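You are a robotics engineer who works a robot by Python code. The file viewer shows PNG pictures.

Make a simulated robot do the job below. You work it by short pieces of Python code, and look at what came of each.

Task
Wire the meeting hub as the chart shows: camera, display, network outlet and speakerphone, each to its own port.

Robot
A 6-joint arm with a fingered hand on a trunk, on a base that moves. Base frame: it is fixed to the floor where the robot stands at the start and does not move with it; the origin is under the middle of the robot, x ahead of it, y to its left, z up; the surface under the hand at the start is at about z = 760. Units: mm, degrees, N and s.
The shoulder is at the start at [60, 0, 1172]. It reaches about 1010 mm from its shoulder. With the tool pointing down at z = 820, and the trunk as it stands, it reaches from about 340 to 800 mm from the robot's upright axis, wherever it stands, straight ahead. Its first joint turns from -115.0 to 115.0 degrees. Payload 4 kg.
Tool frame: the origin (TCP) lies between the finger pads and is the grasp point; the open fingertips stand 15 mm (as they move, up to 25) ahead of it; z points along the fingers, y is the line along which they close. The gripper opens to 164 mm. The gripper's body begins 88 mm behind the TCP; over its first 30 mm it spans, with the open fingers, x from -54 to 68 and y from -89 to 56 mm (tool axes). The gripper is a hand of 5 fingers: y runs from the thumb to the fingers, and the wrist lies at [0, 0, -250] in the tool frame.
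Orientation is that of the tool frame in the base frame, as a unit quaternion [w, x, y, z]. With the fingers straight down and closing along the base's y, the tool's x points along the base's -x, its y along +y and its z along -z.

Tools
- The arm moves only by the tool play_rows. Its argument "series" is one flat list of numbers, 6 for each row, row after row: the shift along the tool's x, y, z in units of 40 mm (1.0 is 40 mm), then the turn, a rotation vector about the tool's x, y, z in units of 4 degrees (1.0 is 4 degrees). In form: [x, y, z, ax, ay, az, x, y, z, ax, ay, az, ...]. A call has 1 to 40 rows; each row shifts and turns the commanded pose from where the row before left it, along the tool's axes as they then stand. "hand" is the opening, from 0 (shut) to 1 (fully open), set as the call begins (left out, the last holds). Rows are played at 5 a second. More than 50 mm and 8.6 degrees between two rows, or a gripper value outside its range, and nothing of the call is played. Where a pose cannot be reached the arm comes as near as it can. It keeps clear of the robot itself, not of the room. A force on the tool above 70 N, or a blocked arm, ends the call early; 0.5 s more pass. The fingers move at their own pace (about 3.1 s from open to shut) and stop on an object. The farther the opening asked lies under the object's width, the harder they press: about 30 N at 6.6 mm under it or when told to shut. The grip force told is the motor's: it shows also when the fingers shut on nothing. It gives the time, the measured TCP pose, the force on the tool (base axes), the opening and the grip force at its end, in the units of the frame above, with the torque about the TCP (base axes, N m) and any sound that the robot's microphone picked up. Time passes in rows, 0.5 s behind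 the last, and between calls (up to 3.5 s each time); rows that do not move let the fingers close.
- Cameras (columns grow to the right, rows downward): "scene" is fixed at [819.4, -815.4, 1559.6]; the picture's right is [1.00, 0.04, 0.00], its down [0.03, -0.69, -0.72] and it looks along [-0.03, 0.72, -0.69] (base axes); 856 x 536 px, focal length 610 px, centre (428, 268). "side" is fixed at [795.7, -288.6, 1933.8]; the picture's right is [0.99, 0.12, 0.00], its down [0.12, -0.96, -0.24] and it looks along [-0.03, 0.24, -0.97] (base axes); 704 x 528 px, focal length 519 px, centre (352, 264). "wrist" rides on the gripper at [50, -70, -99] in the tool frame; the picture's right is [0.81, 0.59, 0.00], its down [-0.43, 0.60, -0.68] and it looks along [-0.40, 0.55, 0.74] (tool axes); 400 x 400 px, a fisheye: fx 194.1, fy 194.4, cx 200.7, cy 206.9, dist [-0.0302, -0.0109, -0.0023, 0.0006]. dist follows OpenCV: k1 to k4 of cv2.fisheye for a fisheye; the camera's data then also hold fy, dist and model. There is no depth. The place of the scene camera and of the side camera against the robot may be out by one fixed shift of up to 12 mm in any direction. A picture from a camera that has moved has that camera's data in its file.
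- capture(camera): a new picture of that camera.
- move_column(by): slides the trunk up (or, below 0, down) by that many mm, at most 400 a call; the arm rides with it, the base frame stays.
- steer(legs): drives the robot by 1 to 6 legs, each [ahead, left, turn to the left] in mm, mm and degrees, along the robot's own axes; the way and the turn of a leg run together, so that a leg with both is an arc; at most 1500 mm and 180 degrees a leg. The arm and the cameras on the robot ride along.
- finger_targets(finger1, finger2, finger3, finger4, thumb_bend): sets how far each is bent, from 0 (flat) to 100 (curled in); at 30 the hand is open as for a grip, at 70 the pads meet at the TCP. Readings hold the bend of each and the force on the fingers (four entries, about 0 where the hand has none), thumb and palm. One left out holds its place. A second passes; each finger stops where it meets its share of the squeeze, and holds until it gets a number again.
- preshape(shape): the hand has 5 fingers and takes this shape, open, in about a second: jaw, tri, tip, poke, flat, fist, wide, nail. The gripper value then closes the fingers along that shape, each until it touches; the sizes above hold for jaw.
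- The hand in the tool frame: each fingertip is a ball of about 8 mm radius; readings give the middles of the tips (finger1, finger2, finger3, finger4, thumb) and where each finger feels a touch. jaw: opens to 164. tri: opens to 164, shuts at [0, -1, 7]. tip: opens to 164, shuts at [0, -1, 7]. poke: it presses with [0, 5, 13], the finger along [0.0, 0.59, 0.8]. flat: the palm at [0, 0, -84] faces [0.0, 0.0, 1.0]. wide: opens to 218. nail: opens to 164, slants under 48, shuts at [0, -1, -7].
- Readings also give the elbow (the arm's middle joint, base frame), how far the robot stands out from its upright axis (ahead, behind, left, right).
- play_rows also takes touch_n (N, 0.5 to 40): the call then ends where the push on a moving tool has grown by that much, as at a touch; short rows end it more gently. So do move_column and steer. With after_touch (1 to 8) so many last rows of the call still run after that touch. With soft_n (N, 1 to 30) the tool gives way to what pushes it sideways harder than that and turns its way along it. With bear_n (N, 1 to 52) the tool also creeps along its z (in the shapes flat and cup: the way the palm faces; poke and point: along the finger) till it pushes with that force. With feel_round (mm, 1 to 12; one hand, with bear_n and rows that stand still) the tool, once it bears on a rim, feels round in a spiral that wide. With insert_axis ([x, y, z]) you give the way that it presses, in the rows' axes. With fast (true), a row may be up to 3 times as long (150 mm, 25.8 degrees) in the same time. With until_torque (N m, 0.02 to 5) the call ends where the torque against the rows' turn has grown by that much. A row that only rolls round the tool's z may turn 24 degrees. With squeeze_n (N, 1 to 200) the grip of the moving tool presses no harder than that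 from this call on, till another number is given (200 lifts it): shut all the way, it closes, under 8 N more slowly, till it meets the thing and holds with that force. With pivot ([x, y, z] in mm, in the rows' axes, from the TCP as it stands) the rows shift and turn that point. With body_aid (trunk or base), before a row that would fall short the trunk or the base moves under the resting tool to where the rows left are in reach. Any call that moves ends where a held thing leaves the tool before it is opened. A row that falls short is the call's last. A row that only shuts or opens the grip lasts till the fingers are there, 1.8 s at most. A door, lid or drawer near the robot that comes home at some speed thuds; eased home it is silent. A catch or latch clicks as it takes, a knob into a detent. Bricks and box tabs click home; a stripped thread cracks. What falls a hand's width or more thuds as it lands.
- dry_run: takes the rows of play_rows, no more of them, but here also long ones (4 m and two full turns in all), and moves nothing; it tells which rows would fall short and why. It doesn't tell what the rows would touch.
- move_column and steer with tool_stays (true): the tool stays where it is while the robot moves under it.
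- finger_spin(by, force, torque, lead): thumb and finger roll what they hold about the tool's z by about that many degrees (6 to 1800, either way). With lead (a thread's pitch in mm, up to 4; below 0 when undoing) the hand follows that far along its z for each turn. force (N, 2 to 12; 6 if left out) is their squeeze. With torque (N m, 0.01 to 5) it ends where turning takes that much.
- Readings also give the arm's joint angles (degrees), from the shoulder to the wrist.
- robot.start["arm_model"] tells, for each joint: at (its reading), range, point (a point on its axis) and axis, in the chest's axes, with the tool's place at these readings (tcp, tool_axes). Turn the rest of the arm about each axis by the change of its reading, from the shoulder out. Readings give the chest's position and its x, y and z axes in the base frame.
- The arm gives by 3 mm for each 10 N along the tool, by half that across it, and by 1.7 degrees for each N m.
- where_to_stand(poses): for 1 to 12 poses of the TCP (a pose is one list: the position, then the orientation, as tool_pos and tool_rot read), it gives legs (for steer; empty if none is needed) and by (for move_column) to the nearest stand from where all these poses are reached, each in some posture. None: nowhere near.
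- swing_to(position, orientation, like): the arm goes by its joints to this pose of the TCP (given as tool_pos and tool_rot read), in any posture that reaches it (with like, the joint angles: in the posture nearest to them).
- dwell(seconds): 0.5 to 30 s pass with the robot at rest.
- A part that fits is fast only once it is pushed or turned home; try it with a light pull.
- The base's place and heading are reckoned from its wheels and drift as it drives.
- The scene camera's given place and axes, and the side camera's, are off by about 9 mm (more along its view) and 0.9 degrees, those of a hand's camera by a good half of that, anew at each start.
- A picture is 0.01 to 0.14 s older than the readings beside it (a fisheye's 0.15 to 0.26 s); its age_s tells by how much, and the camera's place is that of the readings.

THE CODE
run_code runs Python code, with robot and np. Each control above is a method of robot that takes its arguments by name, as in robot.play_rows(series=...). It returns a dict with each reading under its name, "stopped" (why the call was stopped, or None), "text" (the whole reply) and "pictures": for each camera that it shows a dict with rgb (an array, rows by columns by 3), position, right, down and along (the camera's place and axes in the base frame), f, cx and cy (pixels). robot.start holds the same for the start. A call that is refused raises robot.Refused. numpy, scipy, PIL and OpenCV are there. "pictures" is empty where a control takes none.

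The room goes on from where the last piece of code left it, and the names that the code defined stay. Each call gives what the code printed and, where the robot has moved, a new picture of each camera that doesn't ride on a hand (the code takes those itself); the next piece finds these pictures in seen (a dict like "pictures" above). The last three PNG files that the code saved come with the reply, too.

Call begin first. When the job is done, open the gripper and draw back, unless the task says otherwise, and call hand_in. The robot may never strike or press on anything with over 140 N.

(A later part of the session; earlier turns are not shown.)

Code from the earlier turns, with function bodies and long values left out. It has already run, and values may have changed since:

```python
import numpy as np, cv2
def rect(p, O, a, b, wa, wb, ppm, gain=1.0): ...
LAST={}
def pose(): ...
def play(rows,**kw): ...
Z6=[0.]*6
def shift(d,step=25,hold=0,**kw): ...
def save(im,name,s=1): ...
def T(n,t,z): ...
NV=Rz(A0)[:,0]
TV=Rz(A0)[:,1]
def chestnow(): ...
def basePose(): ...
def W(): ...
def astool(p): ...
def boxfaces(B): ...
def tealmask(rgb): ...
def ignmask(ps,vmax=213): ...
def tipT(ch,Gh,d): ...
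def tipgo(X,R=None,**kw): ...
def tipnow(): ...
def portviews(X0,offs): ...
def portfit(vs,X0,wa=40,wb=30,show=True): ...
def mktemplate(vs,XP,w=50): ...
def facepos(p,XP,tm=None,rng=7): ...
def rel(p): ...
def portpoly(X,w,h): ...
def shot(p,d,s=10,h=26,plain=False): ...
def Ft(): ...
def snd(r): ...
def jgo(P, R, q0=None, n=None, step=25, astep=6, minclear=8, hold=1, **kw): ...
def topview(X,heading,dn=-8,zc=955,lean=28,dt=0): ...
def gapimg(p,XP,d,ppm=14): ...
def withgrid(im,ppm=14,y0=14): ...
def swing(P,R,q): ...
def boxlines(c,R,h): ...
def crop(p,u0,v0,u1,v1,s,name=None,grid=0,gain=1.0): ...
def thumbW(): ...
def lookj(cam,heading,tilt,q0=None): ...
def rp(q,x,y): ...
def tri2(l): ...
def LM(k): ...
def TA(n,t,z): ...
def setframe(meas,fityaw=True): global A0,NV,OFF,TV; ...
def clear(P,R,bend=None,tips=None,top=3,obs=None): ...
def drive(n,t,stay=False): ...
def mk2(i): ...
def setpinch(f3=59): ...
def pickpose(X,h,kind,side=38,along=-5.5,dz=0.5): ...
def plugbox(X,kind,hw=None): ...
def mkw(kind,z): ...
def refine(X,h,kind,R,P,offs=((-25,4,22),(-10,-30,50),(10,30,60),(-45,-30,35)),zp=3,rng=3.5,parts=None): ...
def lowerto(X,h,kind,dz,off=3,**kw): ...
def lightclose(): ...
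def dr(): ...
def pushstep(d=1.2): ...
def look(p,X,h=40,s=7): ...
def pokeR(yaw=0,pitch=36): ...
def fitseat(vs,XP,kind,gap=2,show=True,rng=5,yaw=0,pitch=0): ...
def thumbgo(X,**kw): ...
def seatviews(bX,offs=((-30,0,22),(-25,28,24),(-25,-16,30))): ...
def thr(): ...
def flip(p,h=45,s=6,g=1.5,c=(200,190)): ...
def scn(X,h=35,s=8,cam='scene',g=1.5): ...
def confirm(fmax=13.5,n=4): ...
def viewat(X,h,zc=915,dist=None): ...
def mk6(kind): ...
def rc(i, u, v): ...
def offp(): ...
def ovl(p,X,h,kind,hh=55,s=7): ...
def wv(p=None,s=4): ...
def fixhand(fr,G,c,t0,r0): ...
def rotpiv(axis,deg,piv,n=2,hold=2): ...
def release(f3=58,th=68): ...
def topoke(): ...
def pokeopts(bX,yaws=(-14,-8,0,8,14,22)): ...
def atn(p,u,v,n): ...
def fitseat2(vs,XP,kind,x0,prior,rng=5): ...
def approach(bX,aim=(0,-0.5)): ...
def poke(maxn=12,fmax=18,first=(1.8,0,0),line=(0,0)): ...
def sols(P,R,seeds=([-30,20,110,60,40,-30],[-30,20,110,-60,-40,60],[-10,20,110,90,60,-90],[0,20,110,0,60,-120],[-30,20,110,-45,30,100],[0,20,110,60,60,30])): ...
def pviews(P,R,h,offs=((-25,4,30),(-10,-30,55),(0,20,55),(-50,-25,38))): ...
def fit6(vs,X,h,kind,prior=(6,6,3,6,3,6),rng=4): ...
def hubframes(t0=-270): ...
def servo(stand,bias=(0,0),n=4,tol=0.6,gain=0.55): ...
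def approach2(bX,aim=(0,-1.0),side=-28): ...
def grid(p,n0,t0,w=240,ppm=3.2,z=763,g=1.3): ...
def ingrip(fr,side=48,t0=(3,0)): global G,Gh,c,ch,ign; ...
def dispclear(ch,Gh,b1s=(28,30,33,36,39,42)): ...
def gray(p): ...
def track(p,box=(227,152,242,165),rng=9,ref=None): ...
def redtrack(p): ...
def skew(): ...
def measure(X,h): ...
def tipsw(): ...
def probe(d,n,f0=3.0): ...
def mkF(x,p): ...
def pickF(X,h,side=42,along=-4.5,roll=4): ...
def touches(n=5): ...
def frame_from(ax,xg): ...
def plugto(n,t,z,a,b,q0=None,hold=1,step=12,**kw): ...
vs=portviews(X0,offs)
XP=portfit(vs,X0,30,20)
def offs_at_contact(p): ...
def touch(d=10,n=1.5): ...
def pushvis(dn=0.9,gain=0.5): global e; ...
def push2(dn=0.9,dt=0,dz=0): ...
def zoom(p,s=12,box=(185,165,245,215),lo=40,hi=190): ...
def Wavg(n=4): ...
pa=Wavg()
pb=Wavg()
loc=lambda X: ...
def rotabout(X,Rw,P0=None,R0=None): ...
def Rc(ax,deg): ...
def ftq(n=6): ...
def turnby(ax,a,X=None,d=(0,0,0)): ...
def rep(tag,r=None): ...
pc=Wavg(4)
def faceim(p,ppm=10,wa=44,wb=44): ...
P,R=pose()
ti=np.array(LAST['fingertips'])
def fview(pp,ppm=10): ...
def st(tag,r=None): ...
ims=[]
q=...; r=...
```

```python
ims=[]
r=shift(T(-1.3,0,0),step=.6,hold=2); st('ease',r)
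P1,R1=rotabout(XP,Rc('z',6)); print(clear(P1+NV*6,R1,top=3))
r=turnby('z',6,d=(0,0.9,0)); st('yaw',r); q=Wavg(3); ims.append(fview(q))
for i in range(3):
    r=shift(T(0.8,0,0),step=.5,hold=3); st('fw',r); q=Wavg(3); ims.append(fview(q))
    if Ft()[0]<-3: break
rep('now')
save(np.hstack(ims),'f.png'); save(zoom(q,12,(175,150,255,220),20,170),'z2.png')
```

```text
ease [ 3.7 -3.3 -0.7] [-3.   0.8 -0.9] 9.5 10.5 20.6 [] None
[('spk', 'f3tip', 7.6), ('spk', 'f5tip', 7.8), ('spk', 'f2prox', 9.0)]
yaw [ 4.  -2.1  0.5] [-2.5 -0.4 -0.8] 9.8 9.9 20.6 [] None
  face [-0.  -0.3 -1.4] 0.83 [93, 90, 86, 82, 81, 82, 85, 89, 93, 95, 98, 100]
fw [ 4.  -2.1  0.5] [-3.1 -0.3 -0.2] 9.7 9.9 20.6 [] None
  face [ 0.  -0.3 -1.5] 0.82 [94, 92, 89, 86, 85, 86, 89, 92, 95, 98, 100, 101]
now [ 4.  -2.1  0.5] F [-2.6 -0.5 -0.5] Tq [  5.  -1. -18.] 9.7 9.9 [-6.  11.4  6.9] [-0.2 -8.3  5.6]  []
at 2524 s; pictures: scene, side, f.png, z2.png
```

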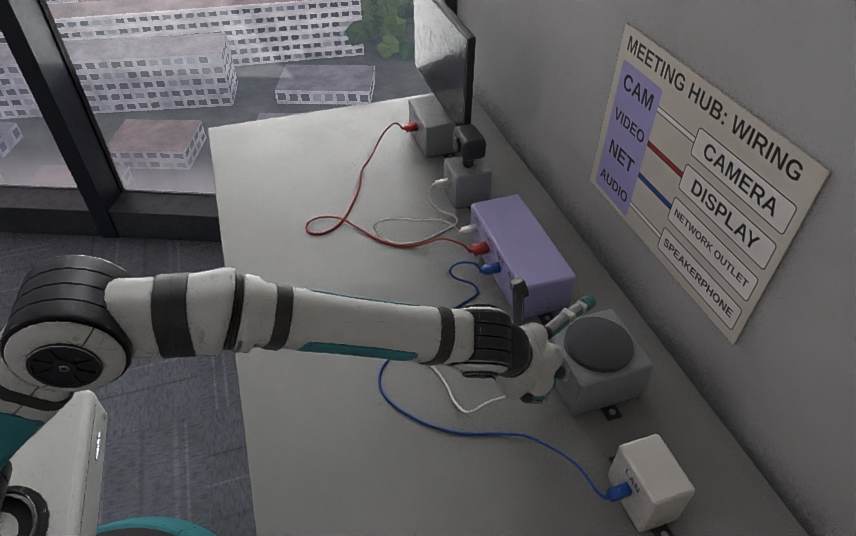

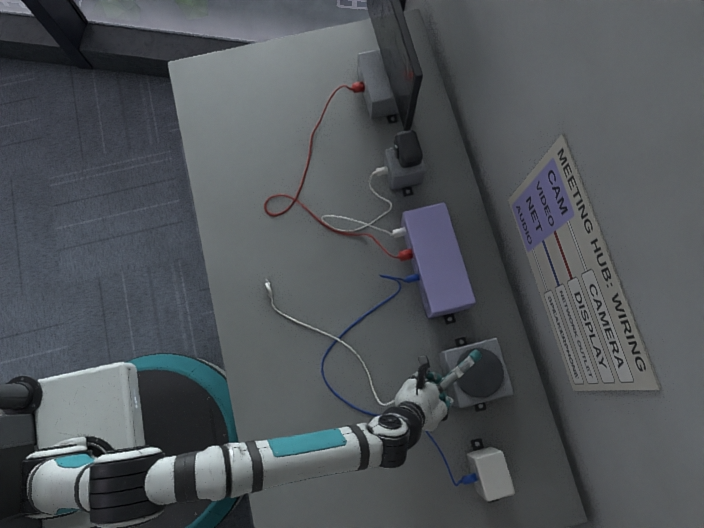

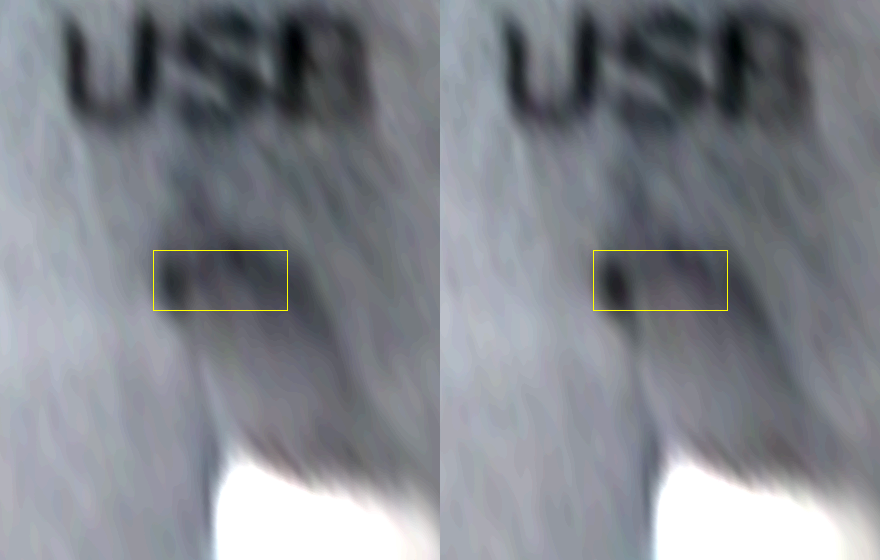

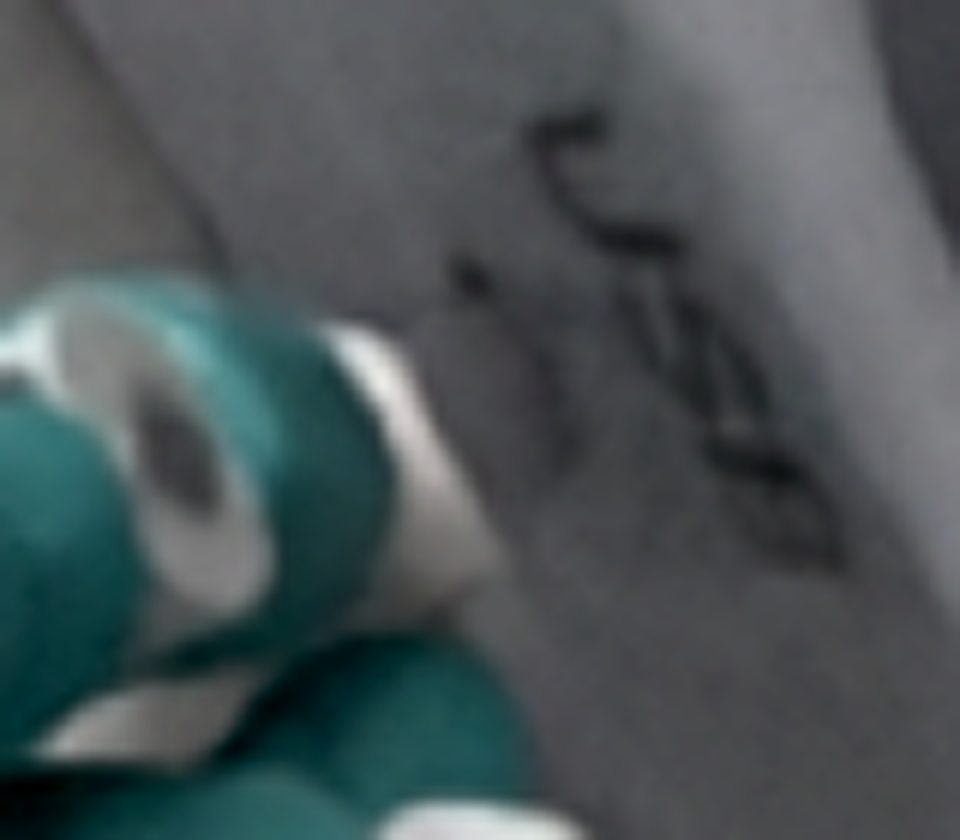

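```python
ims=[]
for i in range(4):
    r=shift(T(0,0.8,0),step=.4,hold=3); st('left',r); q=Wavg(3); ims.append(fview(q))
    F=Ft()
    if F[1]<-2.5: break
rep('now')
save(np.hstack(ims),'f.png'); save(zoom(q,12,(175,150,255,220),20,170),'z2.png')
```

```text
left [ 4.2 -1.7 -1.1] [-3.   0.3 -0. ] 9.9 10.6 20.6 [] None
  face [0.  1.2 1.2] 0.74 [97, 95, 92, 89, 89, 92, 94, 98, 100, 101, 102, 102]
left [ 4.1 -1.5 -1.2] [-0.8 -1.7 -0.2] 10.5 9.9 20.6 [] None
  face [-0.   1.2  1.2] 0.69 [96, 94, 92, 90, 91, 92, 95, 98, 100, 101, 102, 102]
left [ 4.1 -0.5 -2.3] [-0.9 -1.5 -0.3] 10.4 9.7 20.6 [] None
  face [-0.   0.7  0.9] 0.71 [95, 93, 90, 87, 84, 83, 85, 89, 93, 95, 97, 98]
left [ 3.9  0.1 -2.4] [-0.4 -1.4 -0.4] 10.3 9.6 20.6 [] None
  face [0.  0.7 1. ] 0.72 [95, 92, 88, 85, 83, 83, 87, 90, 92, 94, 95, 96]
now [ 3.9  0.1 -2.4] F [-0.5 -1.3 -0.3] Tq [-1.  5. 10.] 10.3 9.5 [-6.  11.4  6.9] [-0.2 -8.3  5.6]  []
at 2532 s; pictures: scene, side, f.png, z2.png
```

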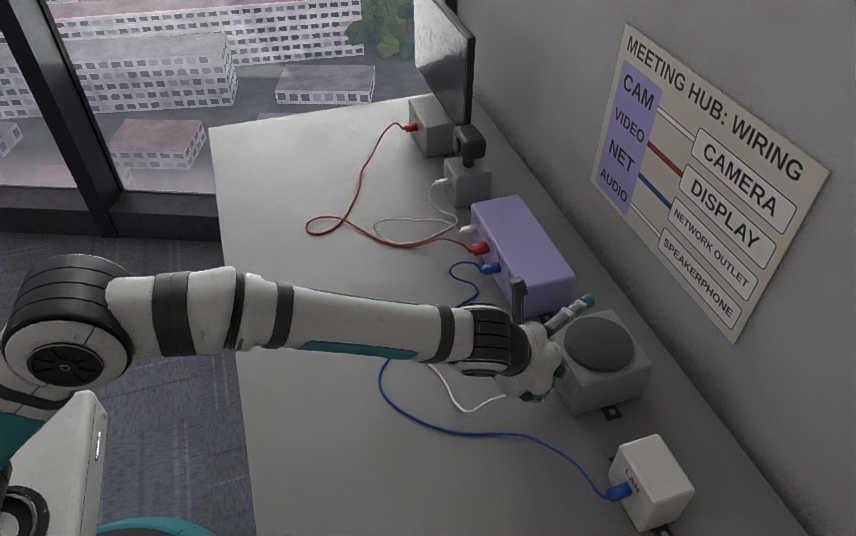

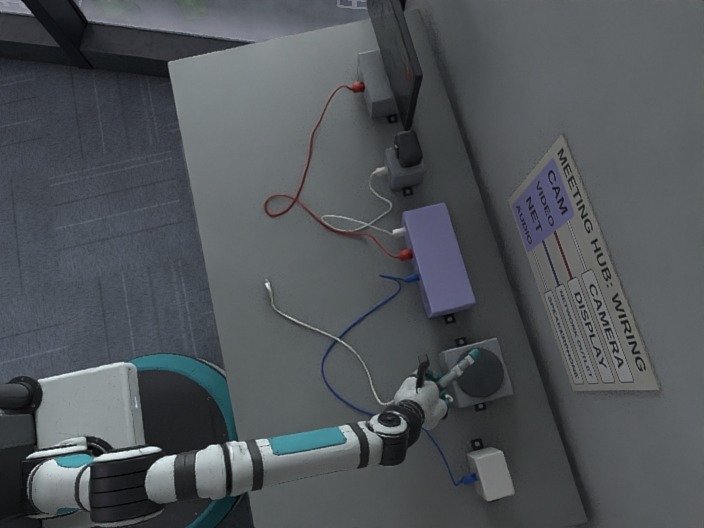

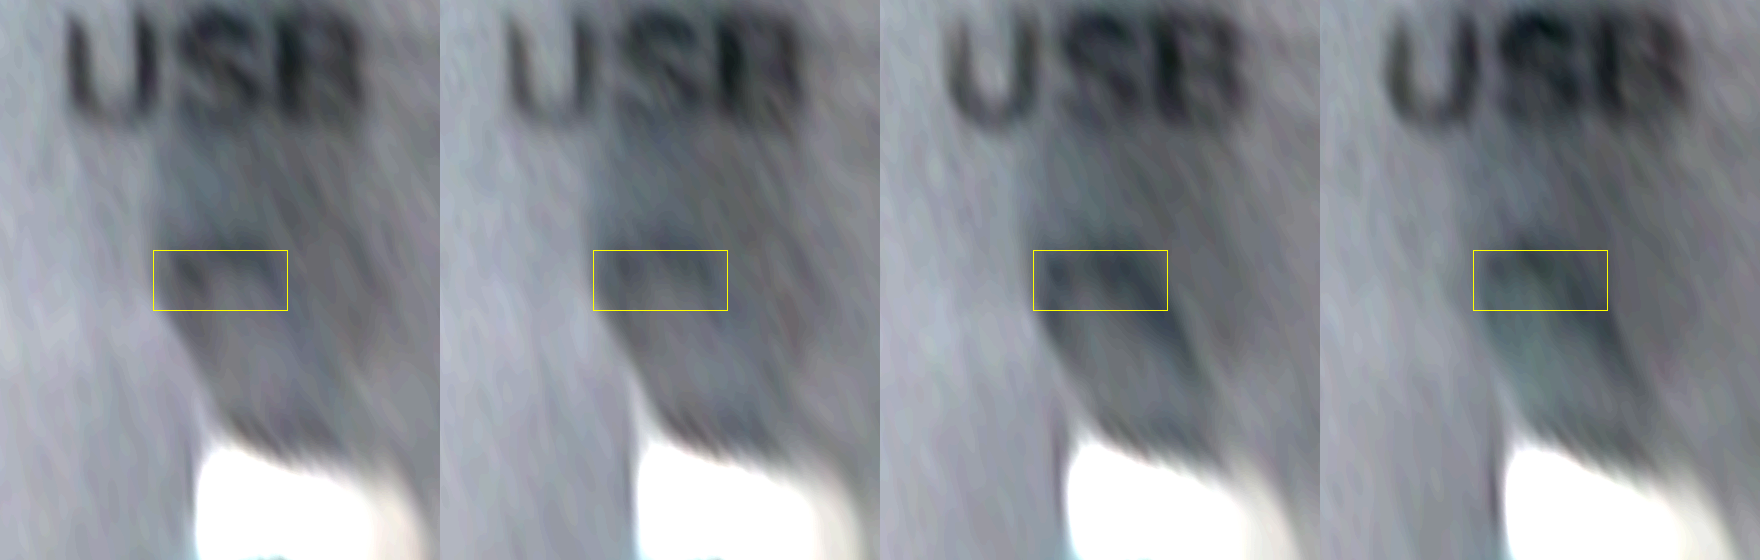

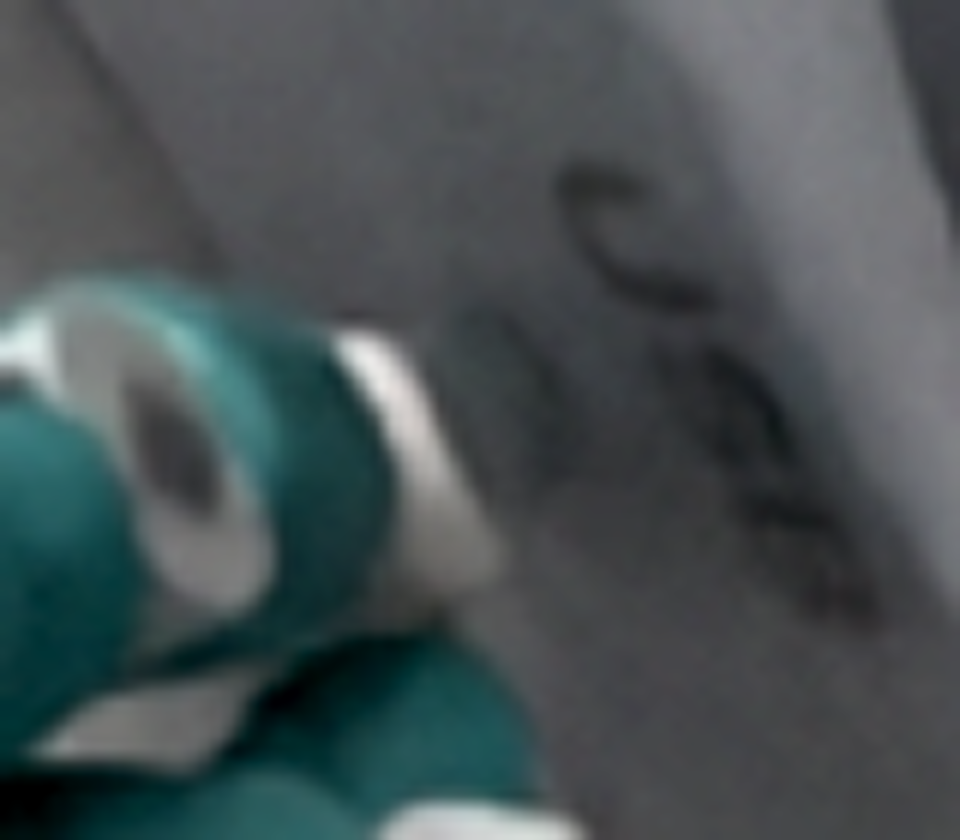

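```python
ims=[]
r=shift(T(0.6,-1.1,0.2),step=.5,hold=3); st('ctr',r)
for i in range(4):
    F=Ft(); r=shift(T(1.0,np.clip(F[1]*.35,-.6,.6),np.clip((F[2]+.2)*.35,-.5,.5)),step=.5,hold=3); st('fw',r); q=Wavg(2); ims.append(fview(q))
    if Ft()[0]<-6.5 or snd(r): break
rep('now')
save(np.hstack(ims),'f.png'); save(zoom(q,12,(175,150,255,220),20,170),'z2.png')
```

```text
ctr [ 4.8 -0.2 -1.1] [-4.3 -1.   0.2] 10.3 9.6 20.6 [] None
fw [ 4.6 -0.9 -1.5] [-5.3 -0.9 -0.9] 10.8 9.9 20.6 [] None
  face [-0.   0.5  0.3] 0.75 [97, 96, 93, 88, 84, 83, 84, 86, 88, 90, 92, 93]
fw [ 5.   0.4 -1.1] [-4.8  0.3 -0.3] 9.5 10.6 20.6 [] None
  face [0.  0.9 1.6] 0.73 [93, 88, 83, 79, 79, 84, 91, 97, 100, 101, 103, 105]
fw [ 5.6 -1.  -0.8] [-6.4 -0.6  0.8] 10.4 11.0 20.6 [] None
  face [0.  0.9 2.1] 0.73 [87, 85, 85, 88, 93, 99, 103, 106, 107, 108, 109, 110]
fw [ 6.9 -0.8 -1. ] [-6.5 -0.6  0.5] 10.2 10.9 19.7 [] None
  face [-0.   0.5 -0.2] 0.76 [91, 87, 82, 80, 84, 91, 100, 107, 110, 113, 114, 115]
now [ 6.9 -0.8 -1. ] F [-6.6 -0.8  0.6] Tq [17.  4. 37.] 10.1 10.8 [-5.8 10.5  7. ] [-0.2 -8.3  5.6]  []
at 2542 s; pictures: scene, side, f.png, z2.png
```

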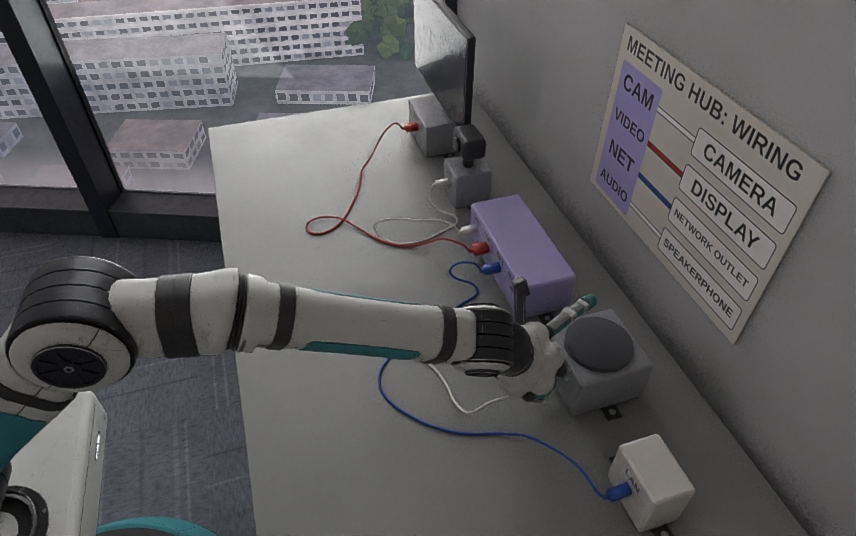

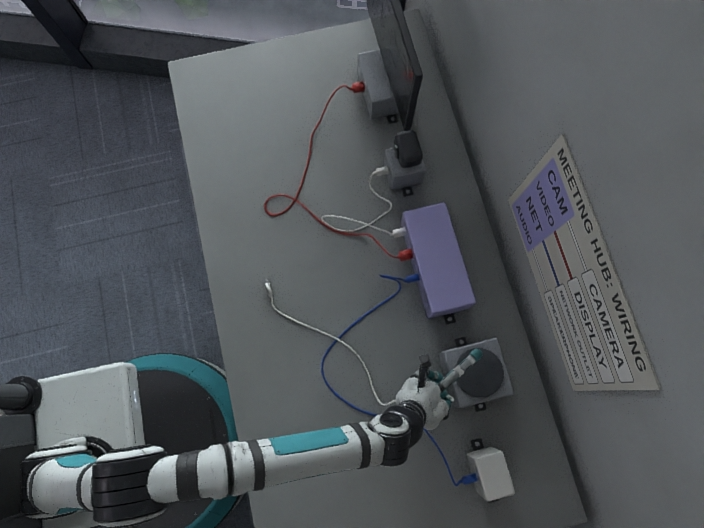

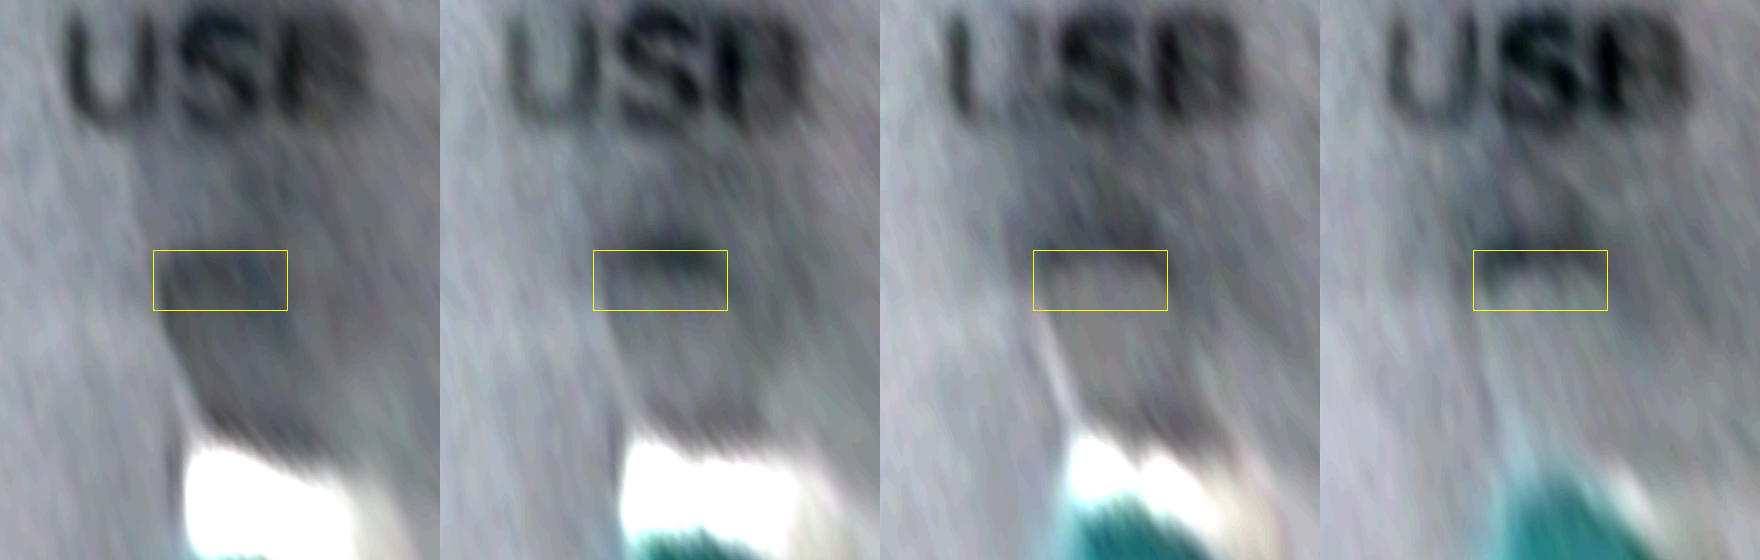

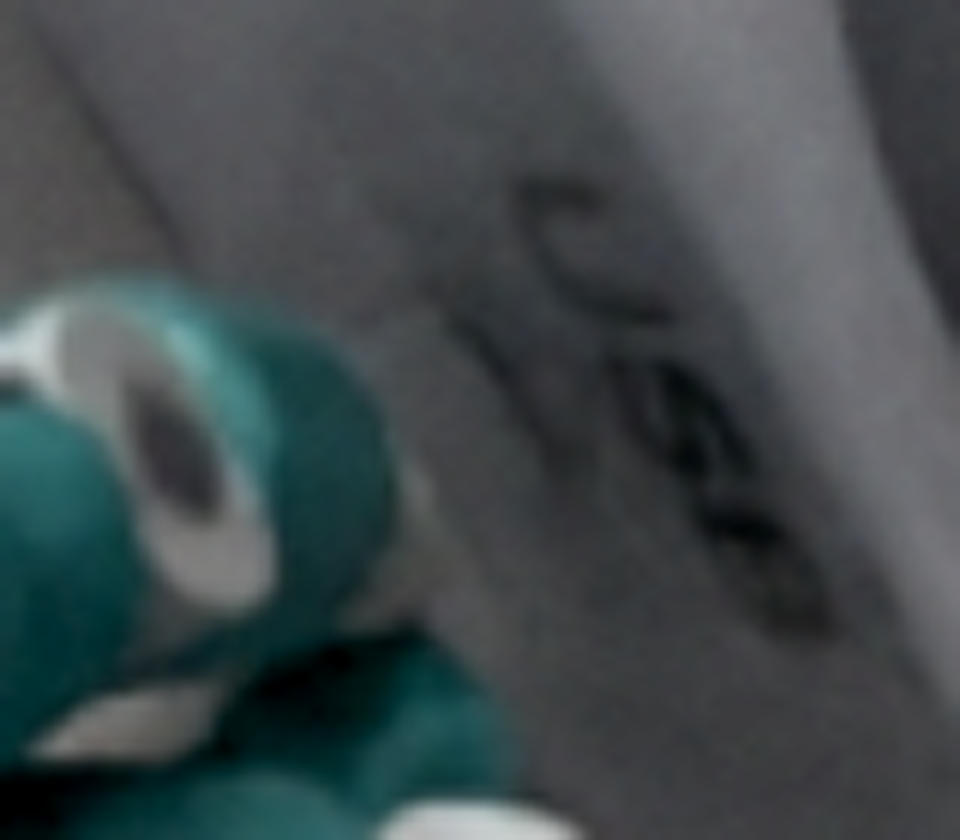

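```python
ims=[]
for i in range(4):
    if Ft()[0]>-3.6: break
    r=shift(T(-0.7,0,0),step=.4,hold=3); st('ease',r)
for i in range(4):
    r=shift(T(0,-0.7,0),step=.35,hold=3); F,Tq=rep('right',r); q=Wavg(2); ims.append(fview(q))
    if F[1]>1.3 or F[0]>-0.8: break
save(np.hstack(ims),'f.png'); save(zoom(q,12,(175,150,255,220),20,170),'z2.png')
```

```text
ease [ 6.9 -0.8 -1. ] [-6.9 -0.6  1. ] 10.2 10.8 19.7 [] None
ease [ 6.8 -1.1 -0.8] [-2.7 -0.1 -0.1] 9.5 11.1 19.7 [] None
right [ 6.8 -1.1 -0.6] F [-2.6  0.2 -0.5] Tq [ -4. -11.  12.] 9.5 11.2 [-5.8 10.5  7. ] [-0.2 -8.3  5.6] [] []
  face [ 0.   0.6 -0.1] 0.78 [92, 91, 90, 90, 92, 97, 102, 105, 108, 110, 110, 110]
right [ 6.9 -1.  -0.6] F [-4.7  0.6 -0.4] Tq [ 6.  5. 18.] 9.4 11.5 [-5.8 10.5  7. ] [-0.2 -8.3  5.6] [] []
  face [ 0.   0.5 -0.1] 0.75 [92, 89, 86, 84, 86, 91, 97, 102, 106, 109, 110, 110]
right [ 6.9 -1.9 -0.8] F [-2.   1.5 -1. ] Tq [ 4. 17.  7.] 8.9 12.5 [-5.8 10.5  7. ] [-0.2 -8.3  5.6] [] []
  face [0.  0.1 0.1] 0.76 [94, 91, 89, 87, 88, 92, 96, 100, 103, 105, 107, 108]
at 2557 s; pictures: scene, side, f.png, z2.png
```

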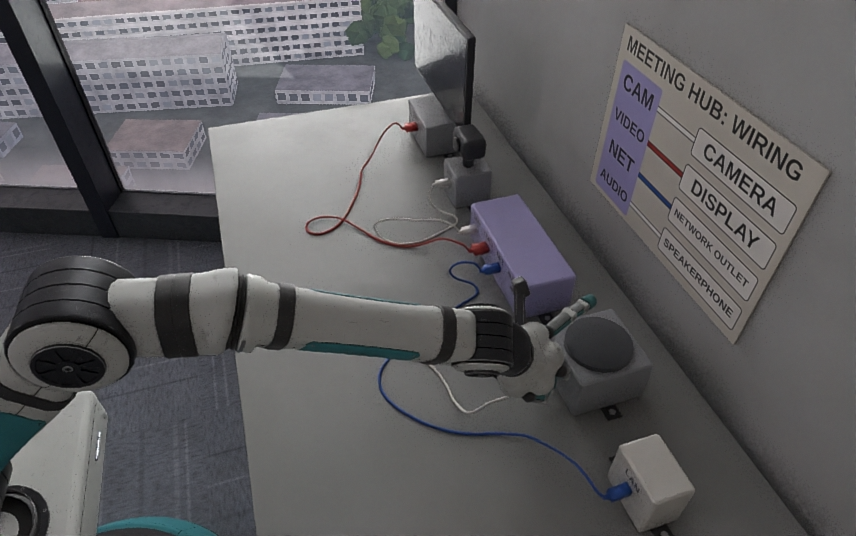

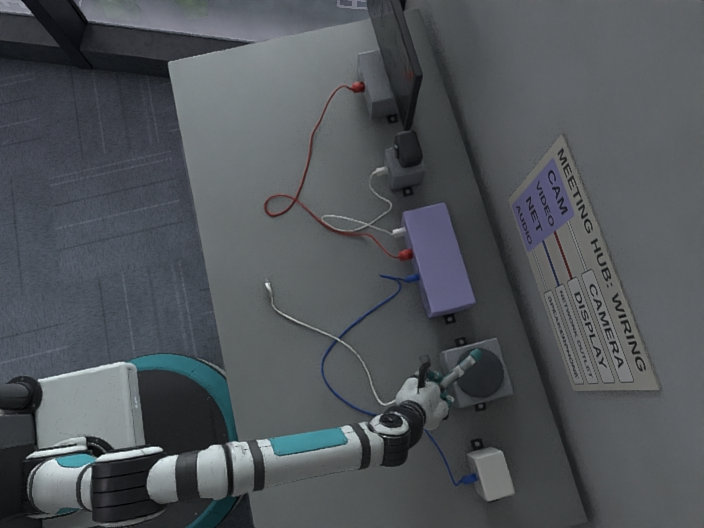

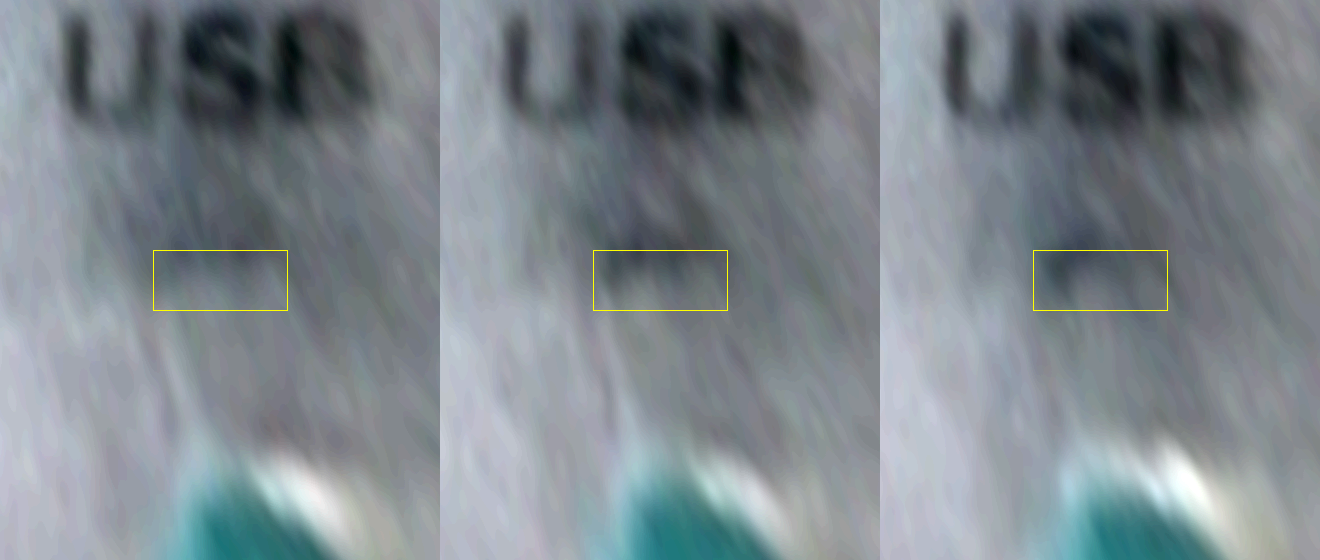

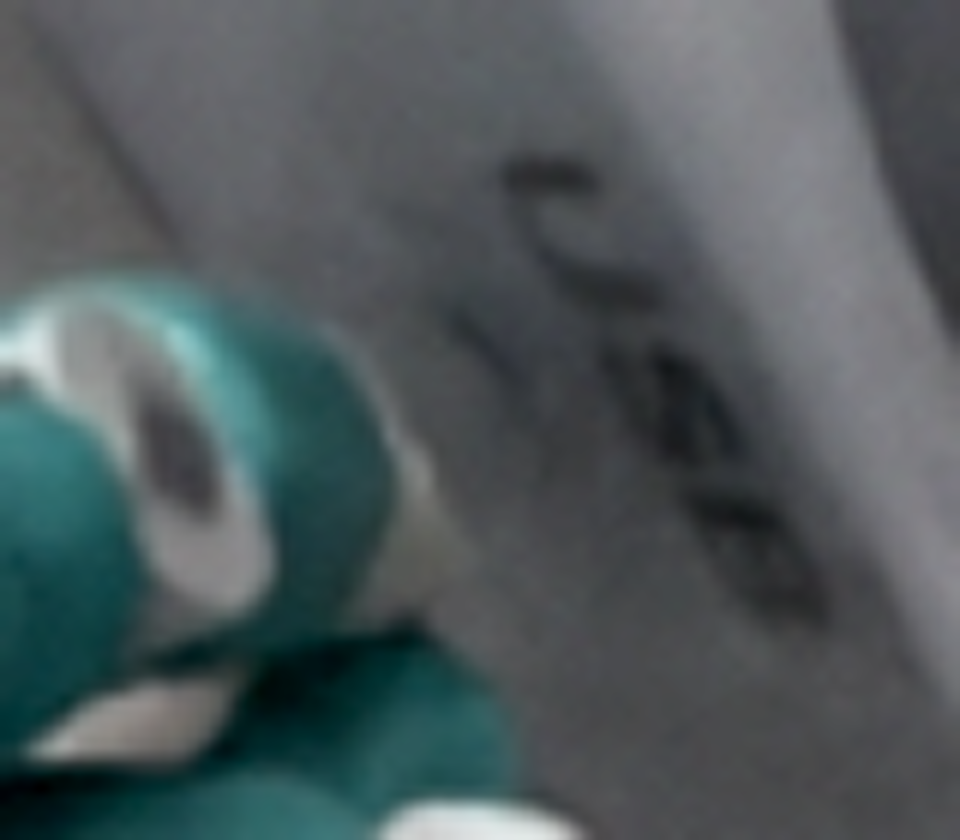

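```python
ims=[]
for i in range(4):
    F=Ft(); r=shift(T(0.8,np.clip((F[1]-0.7)*.35,-.5,.5),np.clip((F[2]+.2)*.4,-.5,.5)),step=.4,hold=3); F,Tq=rep('fw',r); q=Wavg(2); ims.append(fview(q))
    if F[0]<-5.5 or snd(r): break
save(np.hstack(ims),'f.png'); save(zoom(q,12,(175,150,255,220),20,170),'z2.png')
P,R=pose(); ti=np.array(LAST['fingertips']); print([loc(P+R@c) for c in touches()],loc(P+R@ti[2]),loc(P+R@ti[4]))
```

```text
fw [ 7.3 -2.4 -0.3] F [-7.3  1.4  0.7] Tq [21.  3. 22.] 9.0 12.9 [-5.8 10.5  7. ] [-0.2 -8.3  5.6] [] []
  face [-0.  -0.8  0.1] 0.77 [93, 89, 87, 87, 89, 94, 99, 103, 106, 107, 108, 110]
[array([-19.2,  -8.2,   0.6]), array([-15.4,   6.9,   2.1])] [-19.3 -12.9   1.4] [-19.6   5.2   9. ]
at 2563 s; pictures: scene, side, f.png, z2.png
```

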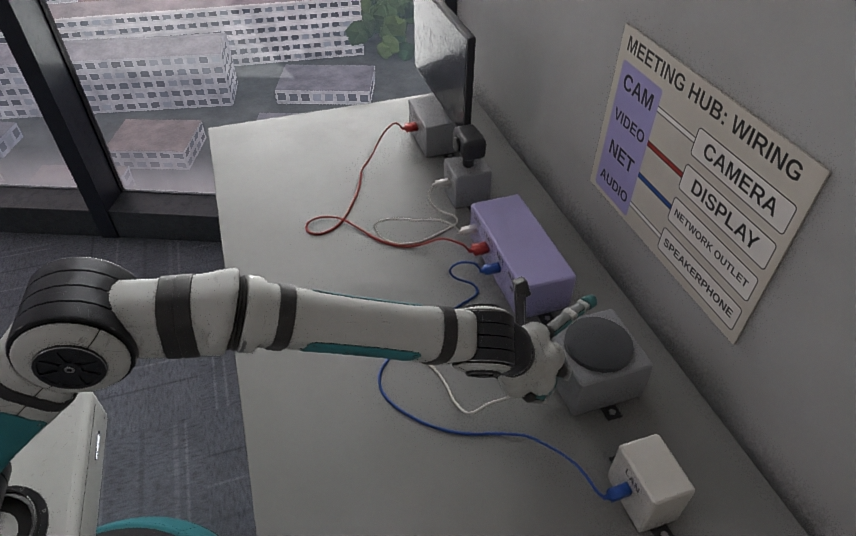

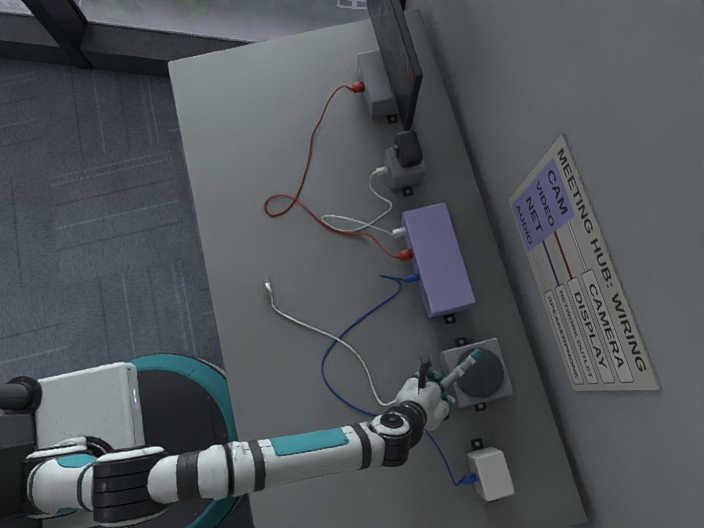

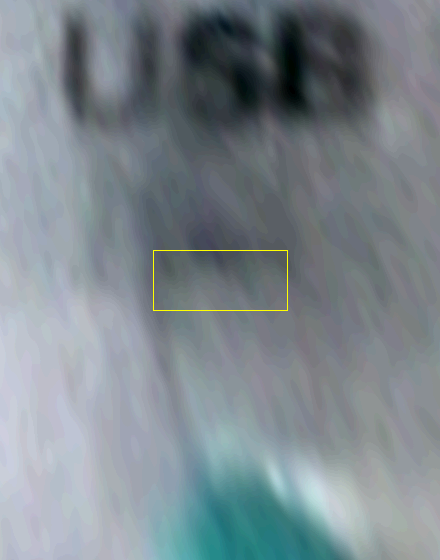

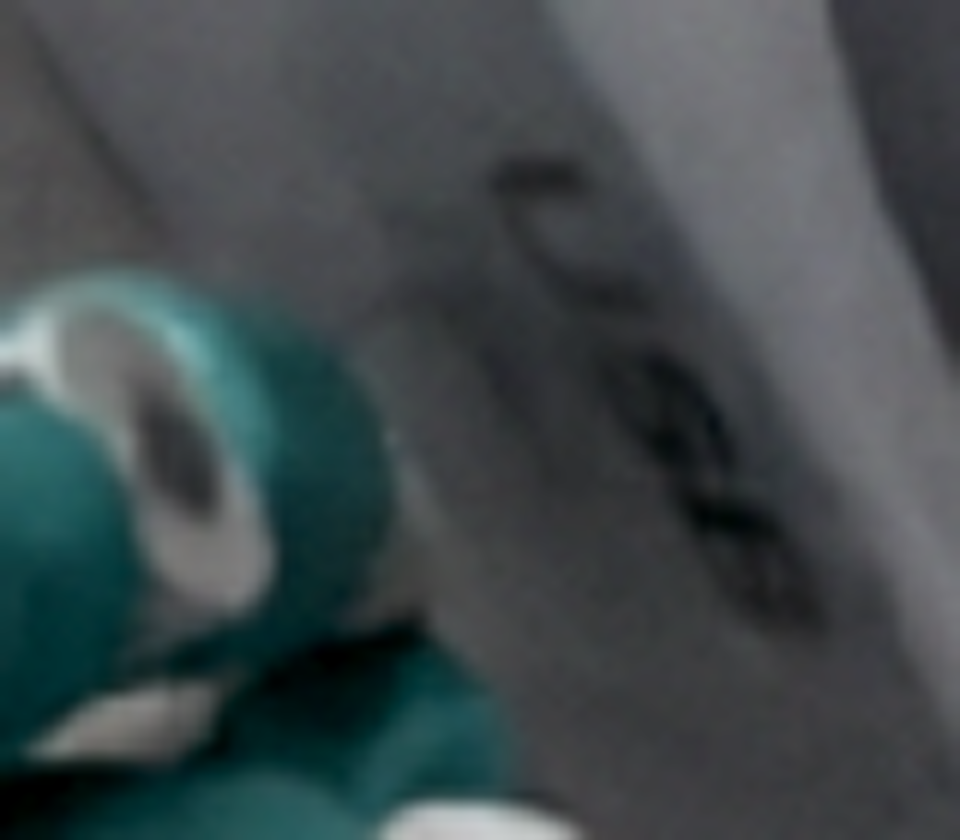

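```python
ims=[]
r=shift(T(-0.6,0.7,0),step=.4,hold=3); st('ease',r)
for i in range(3):
    if Ft()[0]>-4.0: break
    r=shift(T(-0.5,0,0),step=.4,hold=3); st('ease',r)
for i in range(4):
    r=shift(T(0,0,0.9),step=.45,hold=3); F,Tq=rep('up',r); q=Wavg(2); ims.append(fview(q))
    if F[2]<-2.2: break
save(np.hstack(ims),'f.png'); save(zoom(q,12,(175,150,255,220),20,170),'z2.png')
```

```text
ease [ 7.4 -2.2  0.1] [-4.7  0.7 -0.3] 9.1 12.4 19.7 [] None
ease [ 7.5 -1.4  0.1] [-3.2 -0.5 -0.9] 9.6 11.4 19.7 [] None
up [ 8.2 -1.4  1.9] F [-0.2 -1.1 -1.2] Tq [-18.   2.  -8.] 10.1 10.5 [-5.3 10.4  6.7] [-0.2 -8.3  5.6] [] []
  face [-0.  -0.2  0. ] 0.80 [91, 85, 80, 78, 77, 79, 82, 84, 85, 86, 86, 87]
up [ 6.4 -1.2  2.1] F [-2.   1.5 -1.3] Tq [-9. -8. 25.] 8.9 12.6 [-5.3 10.4  6.7] [-0.2 -8.3  5.6] [] []
  face [ 0.   0.4 -1.3] 0.72 [90, 87, 83, 82, 82, 83, 84, 86, 88, 89, 91, 92]
up [ 6.4 -1.2  2.3] F [-1.8  1.1 -1.5] Tq [ -7.  -2. -13.] 9.2 12.2 [-5.3 10.7  7.6] [-0.2 -8.3  5.6] [] []
  face [ 0.   0.4 -1.3] 0.73 [93, 90, 86, 83, 82, 83, 84, 85, 86, 87, 88, 88]
up [ 7.8 -2.5  3.6] F [-0.3 -1.1 -1.7] Tq [ 3. -4.  2.] 9.8 10.6 [-5.3 10.7  7.6] [-0.2 -8.3  5.6] [] []
  face [0.  0.5 0.2] 0.74 [92, 89, 86, 84, 84, 84, 85, 86, 86, 86, 87, 87]
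at 2582 s; pictures: scene, side, f.png, z2.png
```

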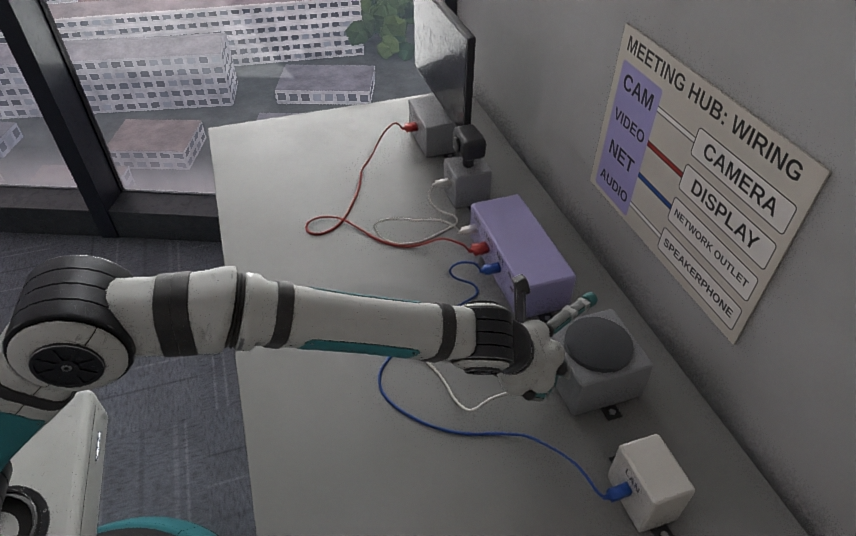

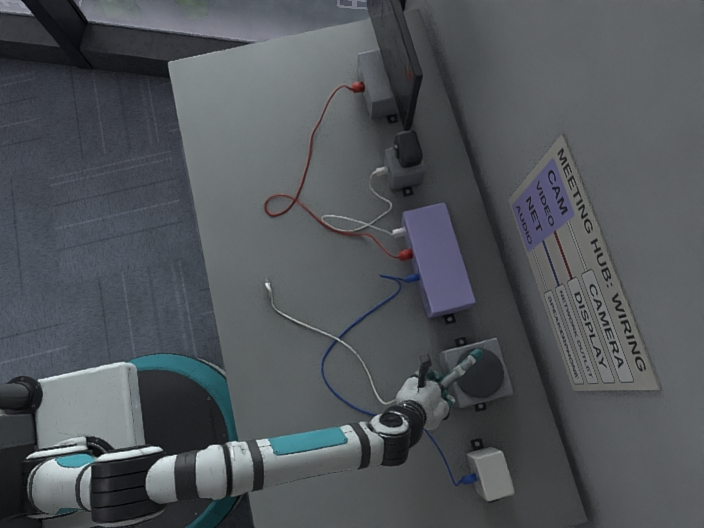

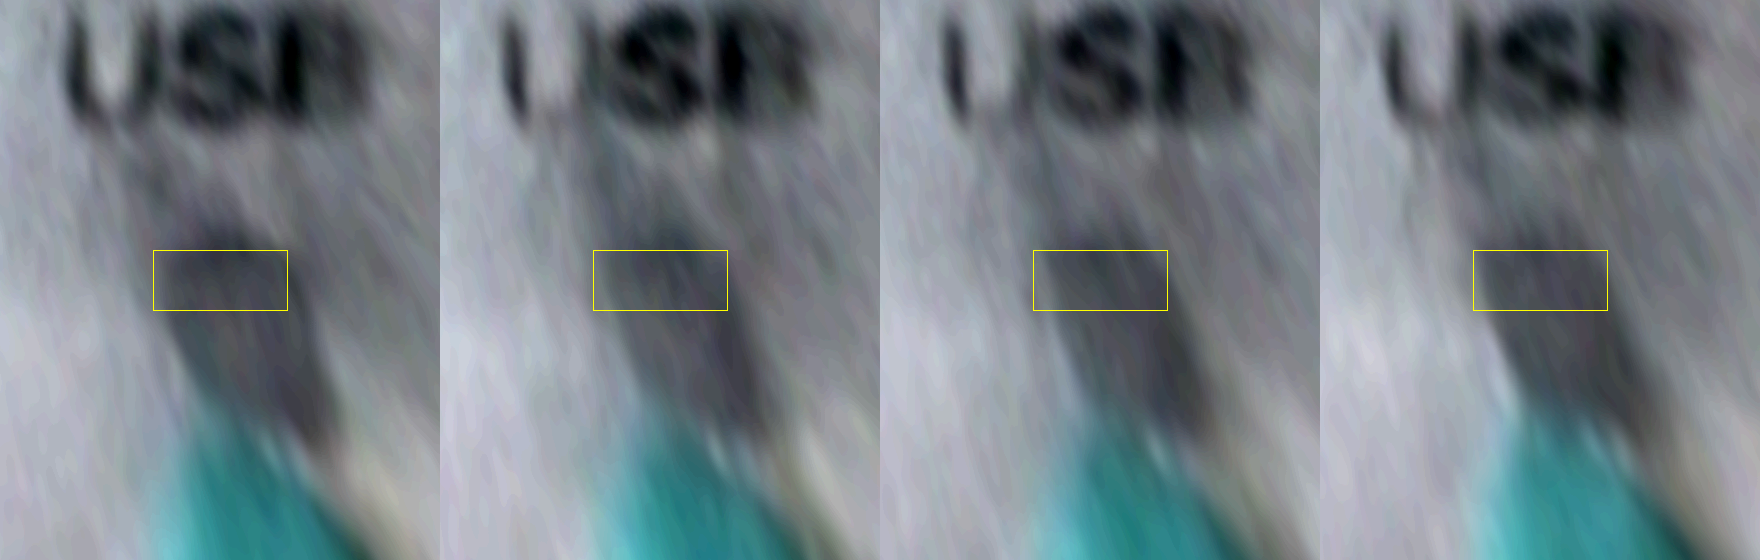

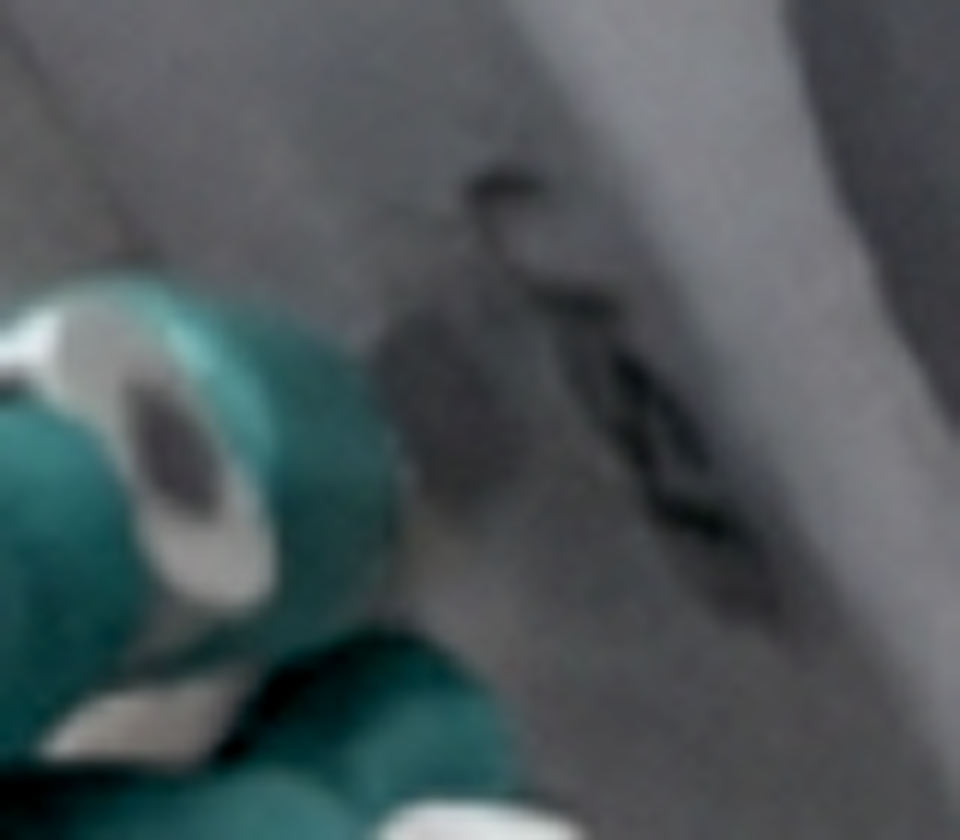

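```python
ims=[]
for i in range(5):
    F=Ft(); r=shift(T(0.8,np.clip(F[1]*.25,-.4,.4),np.clip((F[2]+.8)*.5,-.5,.5)),step=.4,hold=3); F,Tq=rep('fw',r); q=Wavg(2); ims.append(fview(q))
    if F[0]<-6 or snd(r): break
save(np.hstack(ims[-4:]),'f.png'); save(zoom(q,12,(175,150,255,220),20,170),'z2.png')
P,R=pose(); ti=np.array(LAST['fingertips']); print([loc(P+R@c) for c in touches()],loc(P+R@ti[2]),loc(P+R@ti[4]))
```

```text
fw [ 7.9 -2.7  3.6] F [-3.   0.7 -1. ] Tq [-10.  -5. -11.] 9.3 11.4 [-5.3 10.7  7.6] [-0.2 -8.3  5.6] [] []
  face [-0.   0.5  0.2] 0.75 [91, 87, 83, 80, 78, 77, 77, 77, 78, 77, 77, 77]
fw [ 7.7 -0.8  3.9] F [-3.8 -0.2 -0.6] Tq [ 1. -0.  4.] 9.9 11.3 [-5.3 10.7  7.6] [-0.2 -8.3  5.6] [] []
  face [ 0.  -0.5  1.4] 0.54 [87, 84, 80, 76, 72, 69, 68, 69, 70, 71, 72, 74]
fw [ 8.3 -1.3  2.8] F [-3.6  0.5  0.1] Tq [-10.  -1.  12.] 9.1 11.0 [-5.3 10.7  7.6] [-0.2 -8.3  5.6] [] []
  face [0.  0.3 0.8] 0.66 [85, 82, 79, 78, 78, 80, 82, 84, 85, 86, 87, 88]
fw [ 8.2 -0.7  4.1] F [-3.5 -0.6 -1.1] Tq [-7.  3.  6.] 10.3 10.7 [-5.3 10.7  7.6] [-0.2 -8.3  5.6] [] []
  face [-0.   1.7  1. ] 0.57 [88, 84, 78, 72, 68, 67, 69, 71, 73, 73, 74, 74]
fw [ 8.7 -1.7  4. ] F [-6.6 -0.2 -0.2] Tq [11. -2. -1.] 10.4 10.8 [-5.3 10.7  7.6] [-0.2 -8.3  5.6] [] []
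  face [0.  0.9 0.4] 0.55 [92, 90, 87, 83, 81, 80, 79, 80, 82, 83, 85, 87]
[array([-17.6,  -7.1,   2.5]), array([-17.3,   8.3,   3.9])] [-17.2 -12.2   5.5] [-18.2   6.   13.3]
at 2605 s; pictures: scene, side, f.png, z2.png
```

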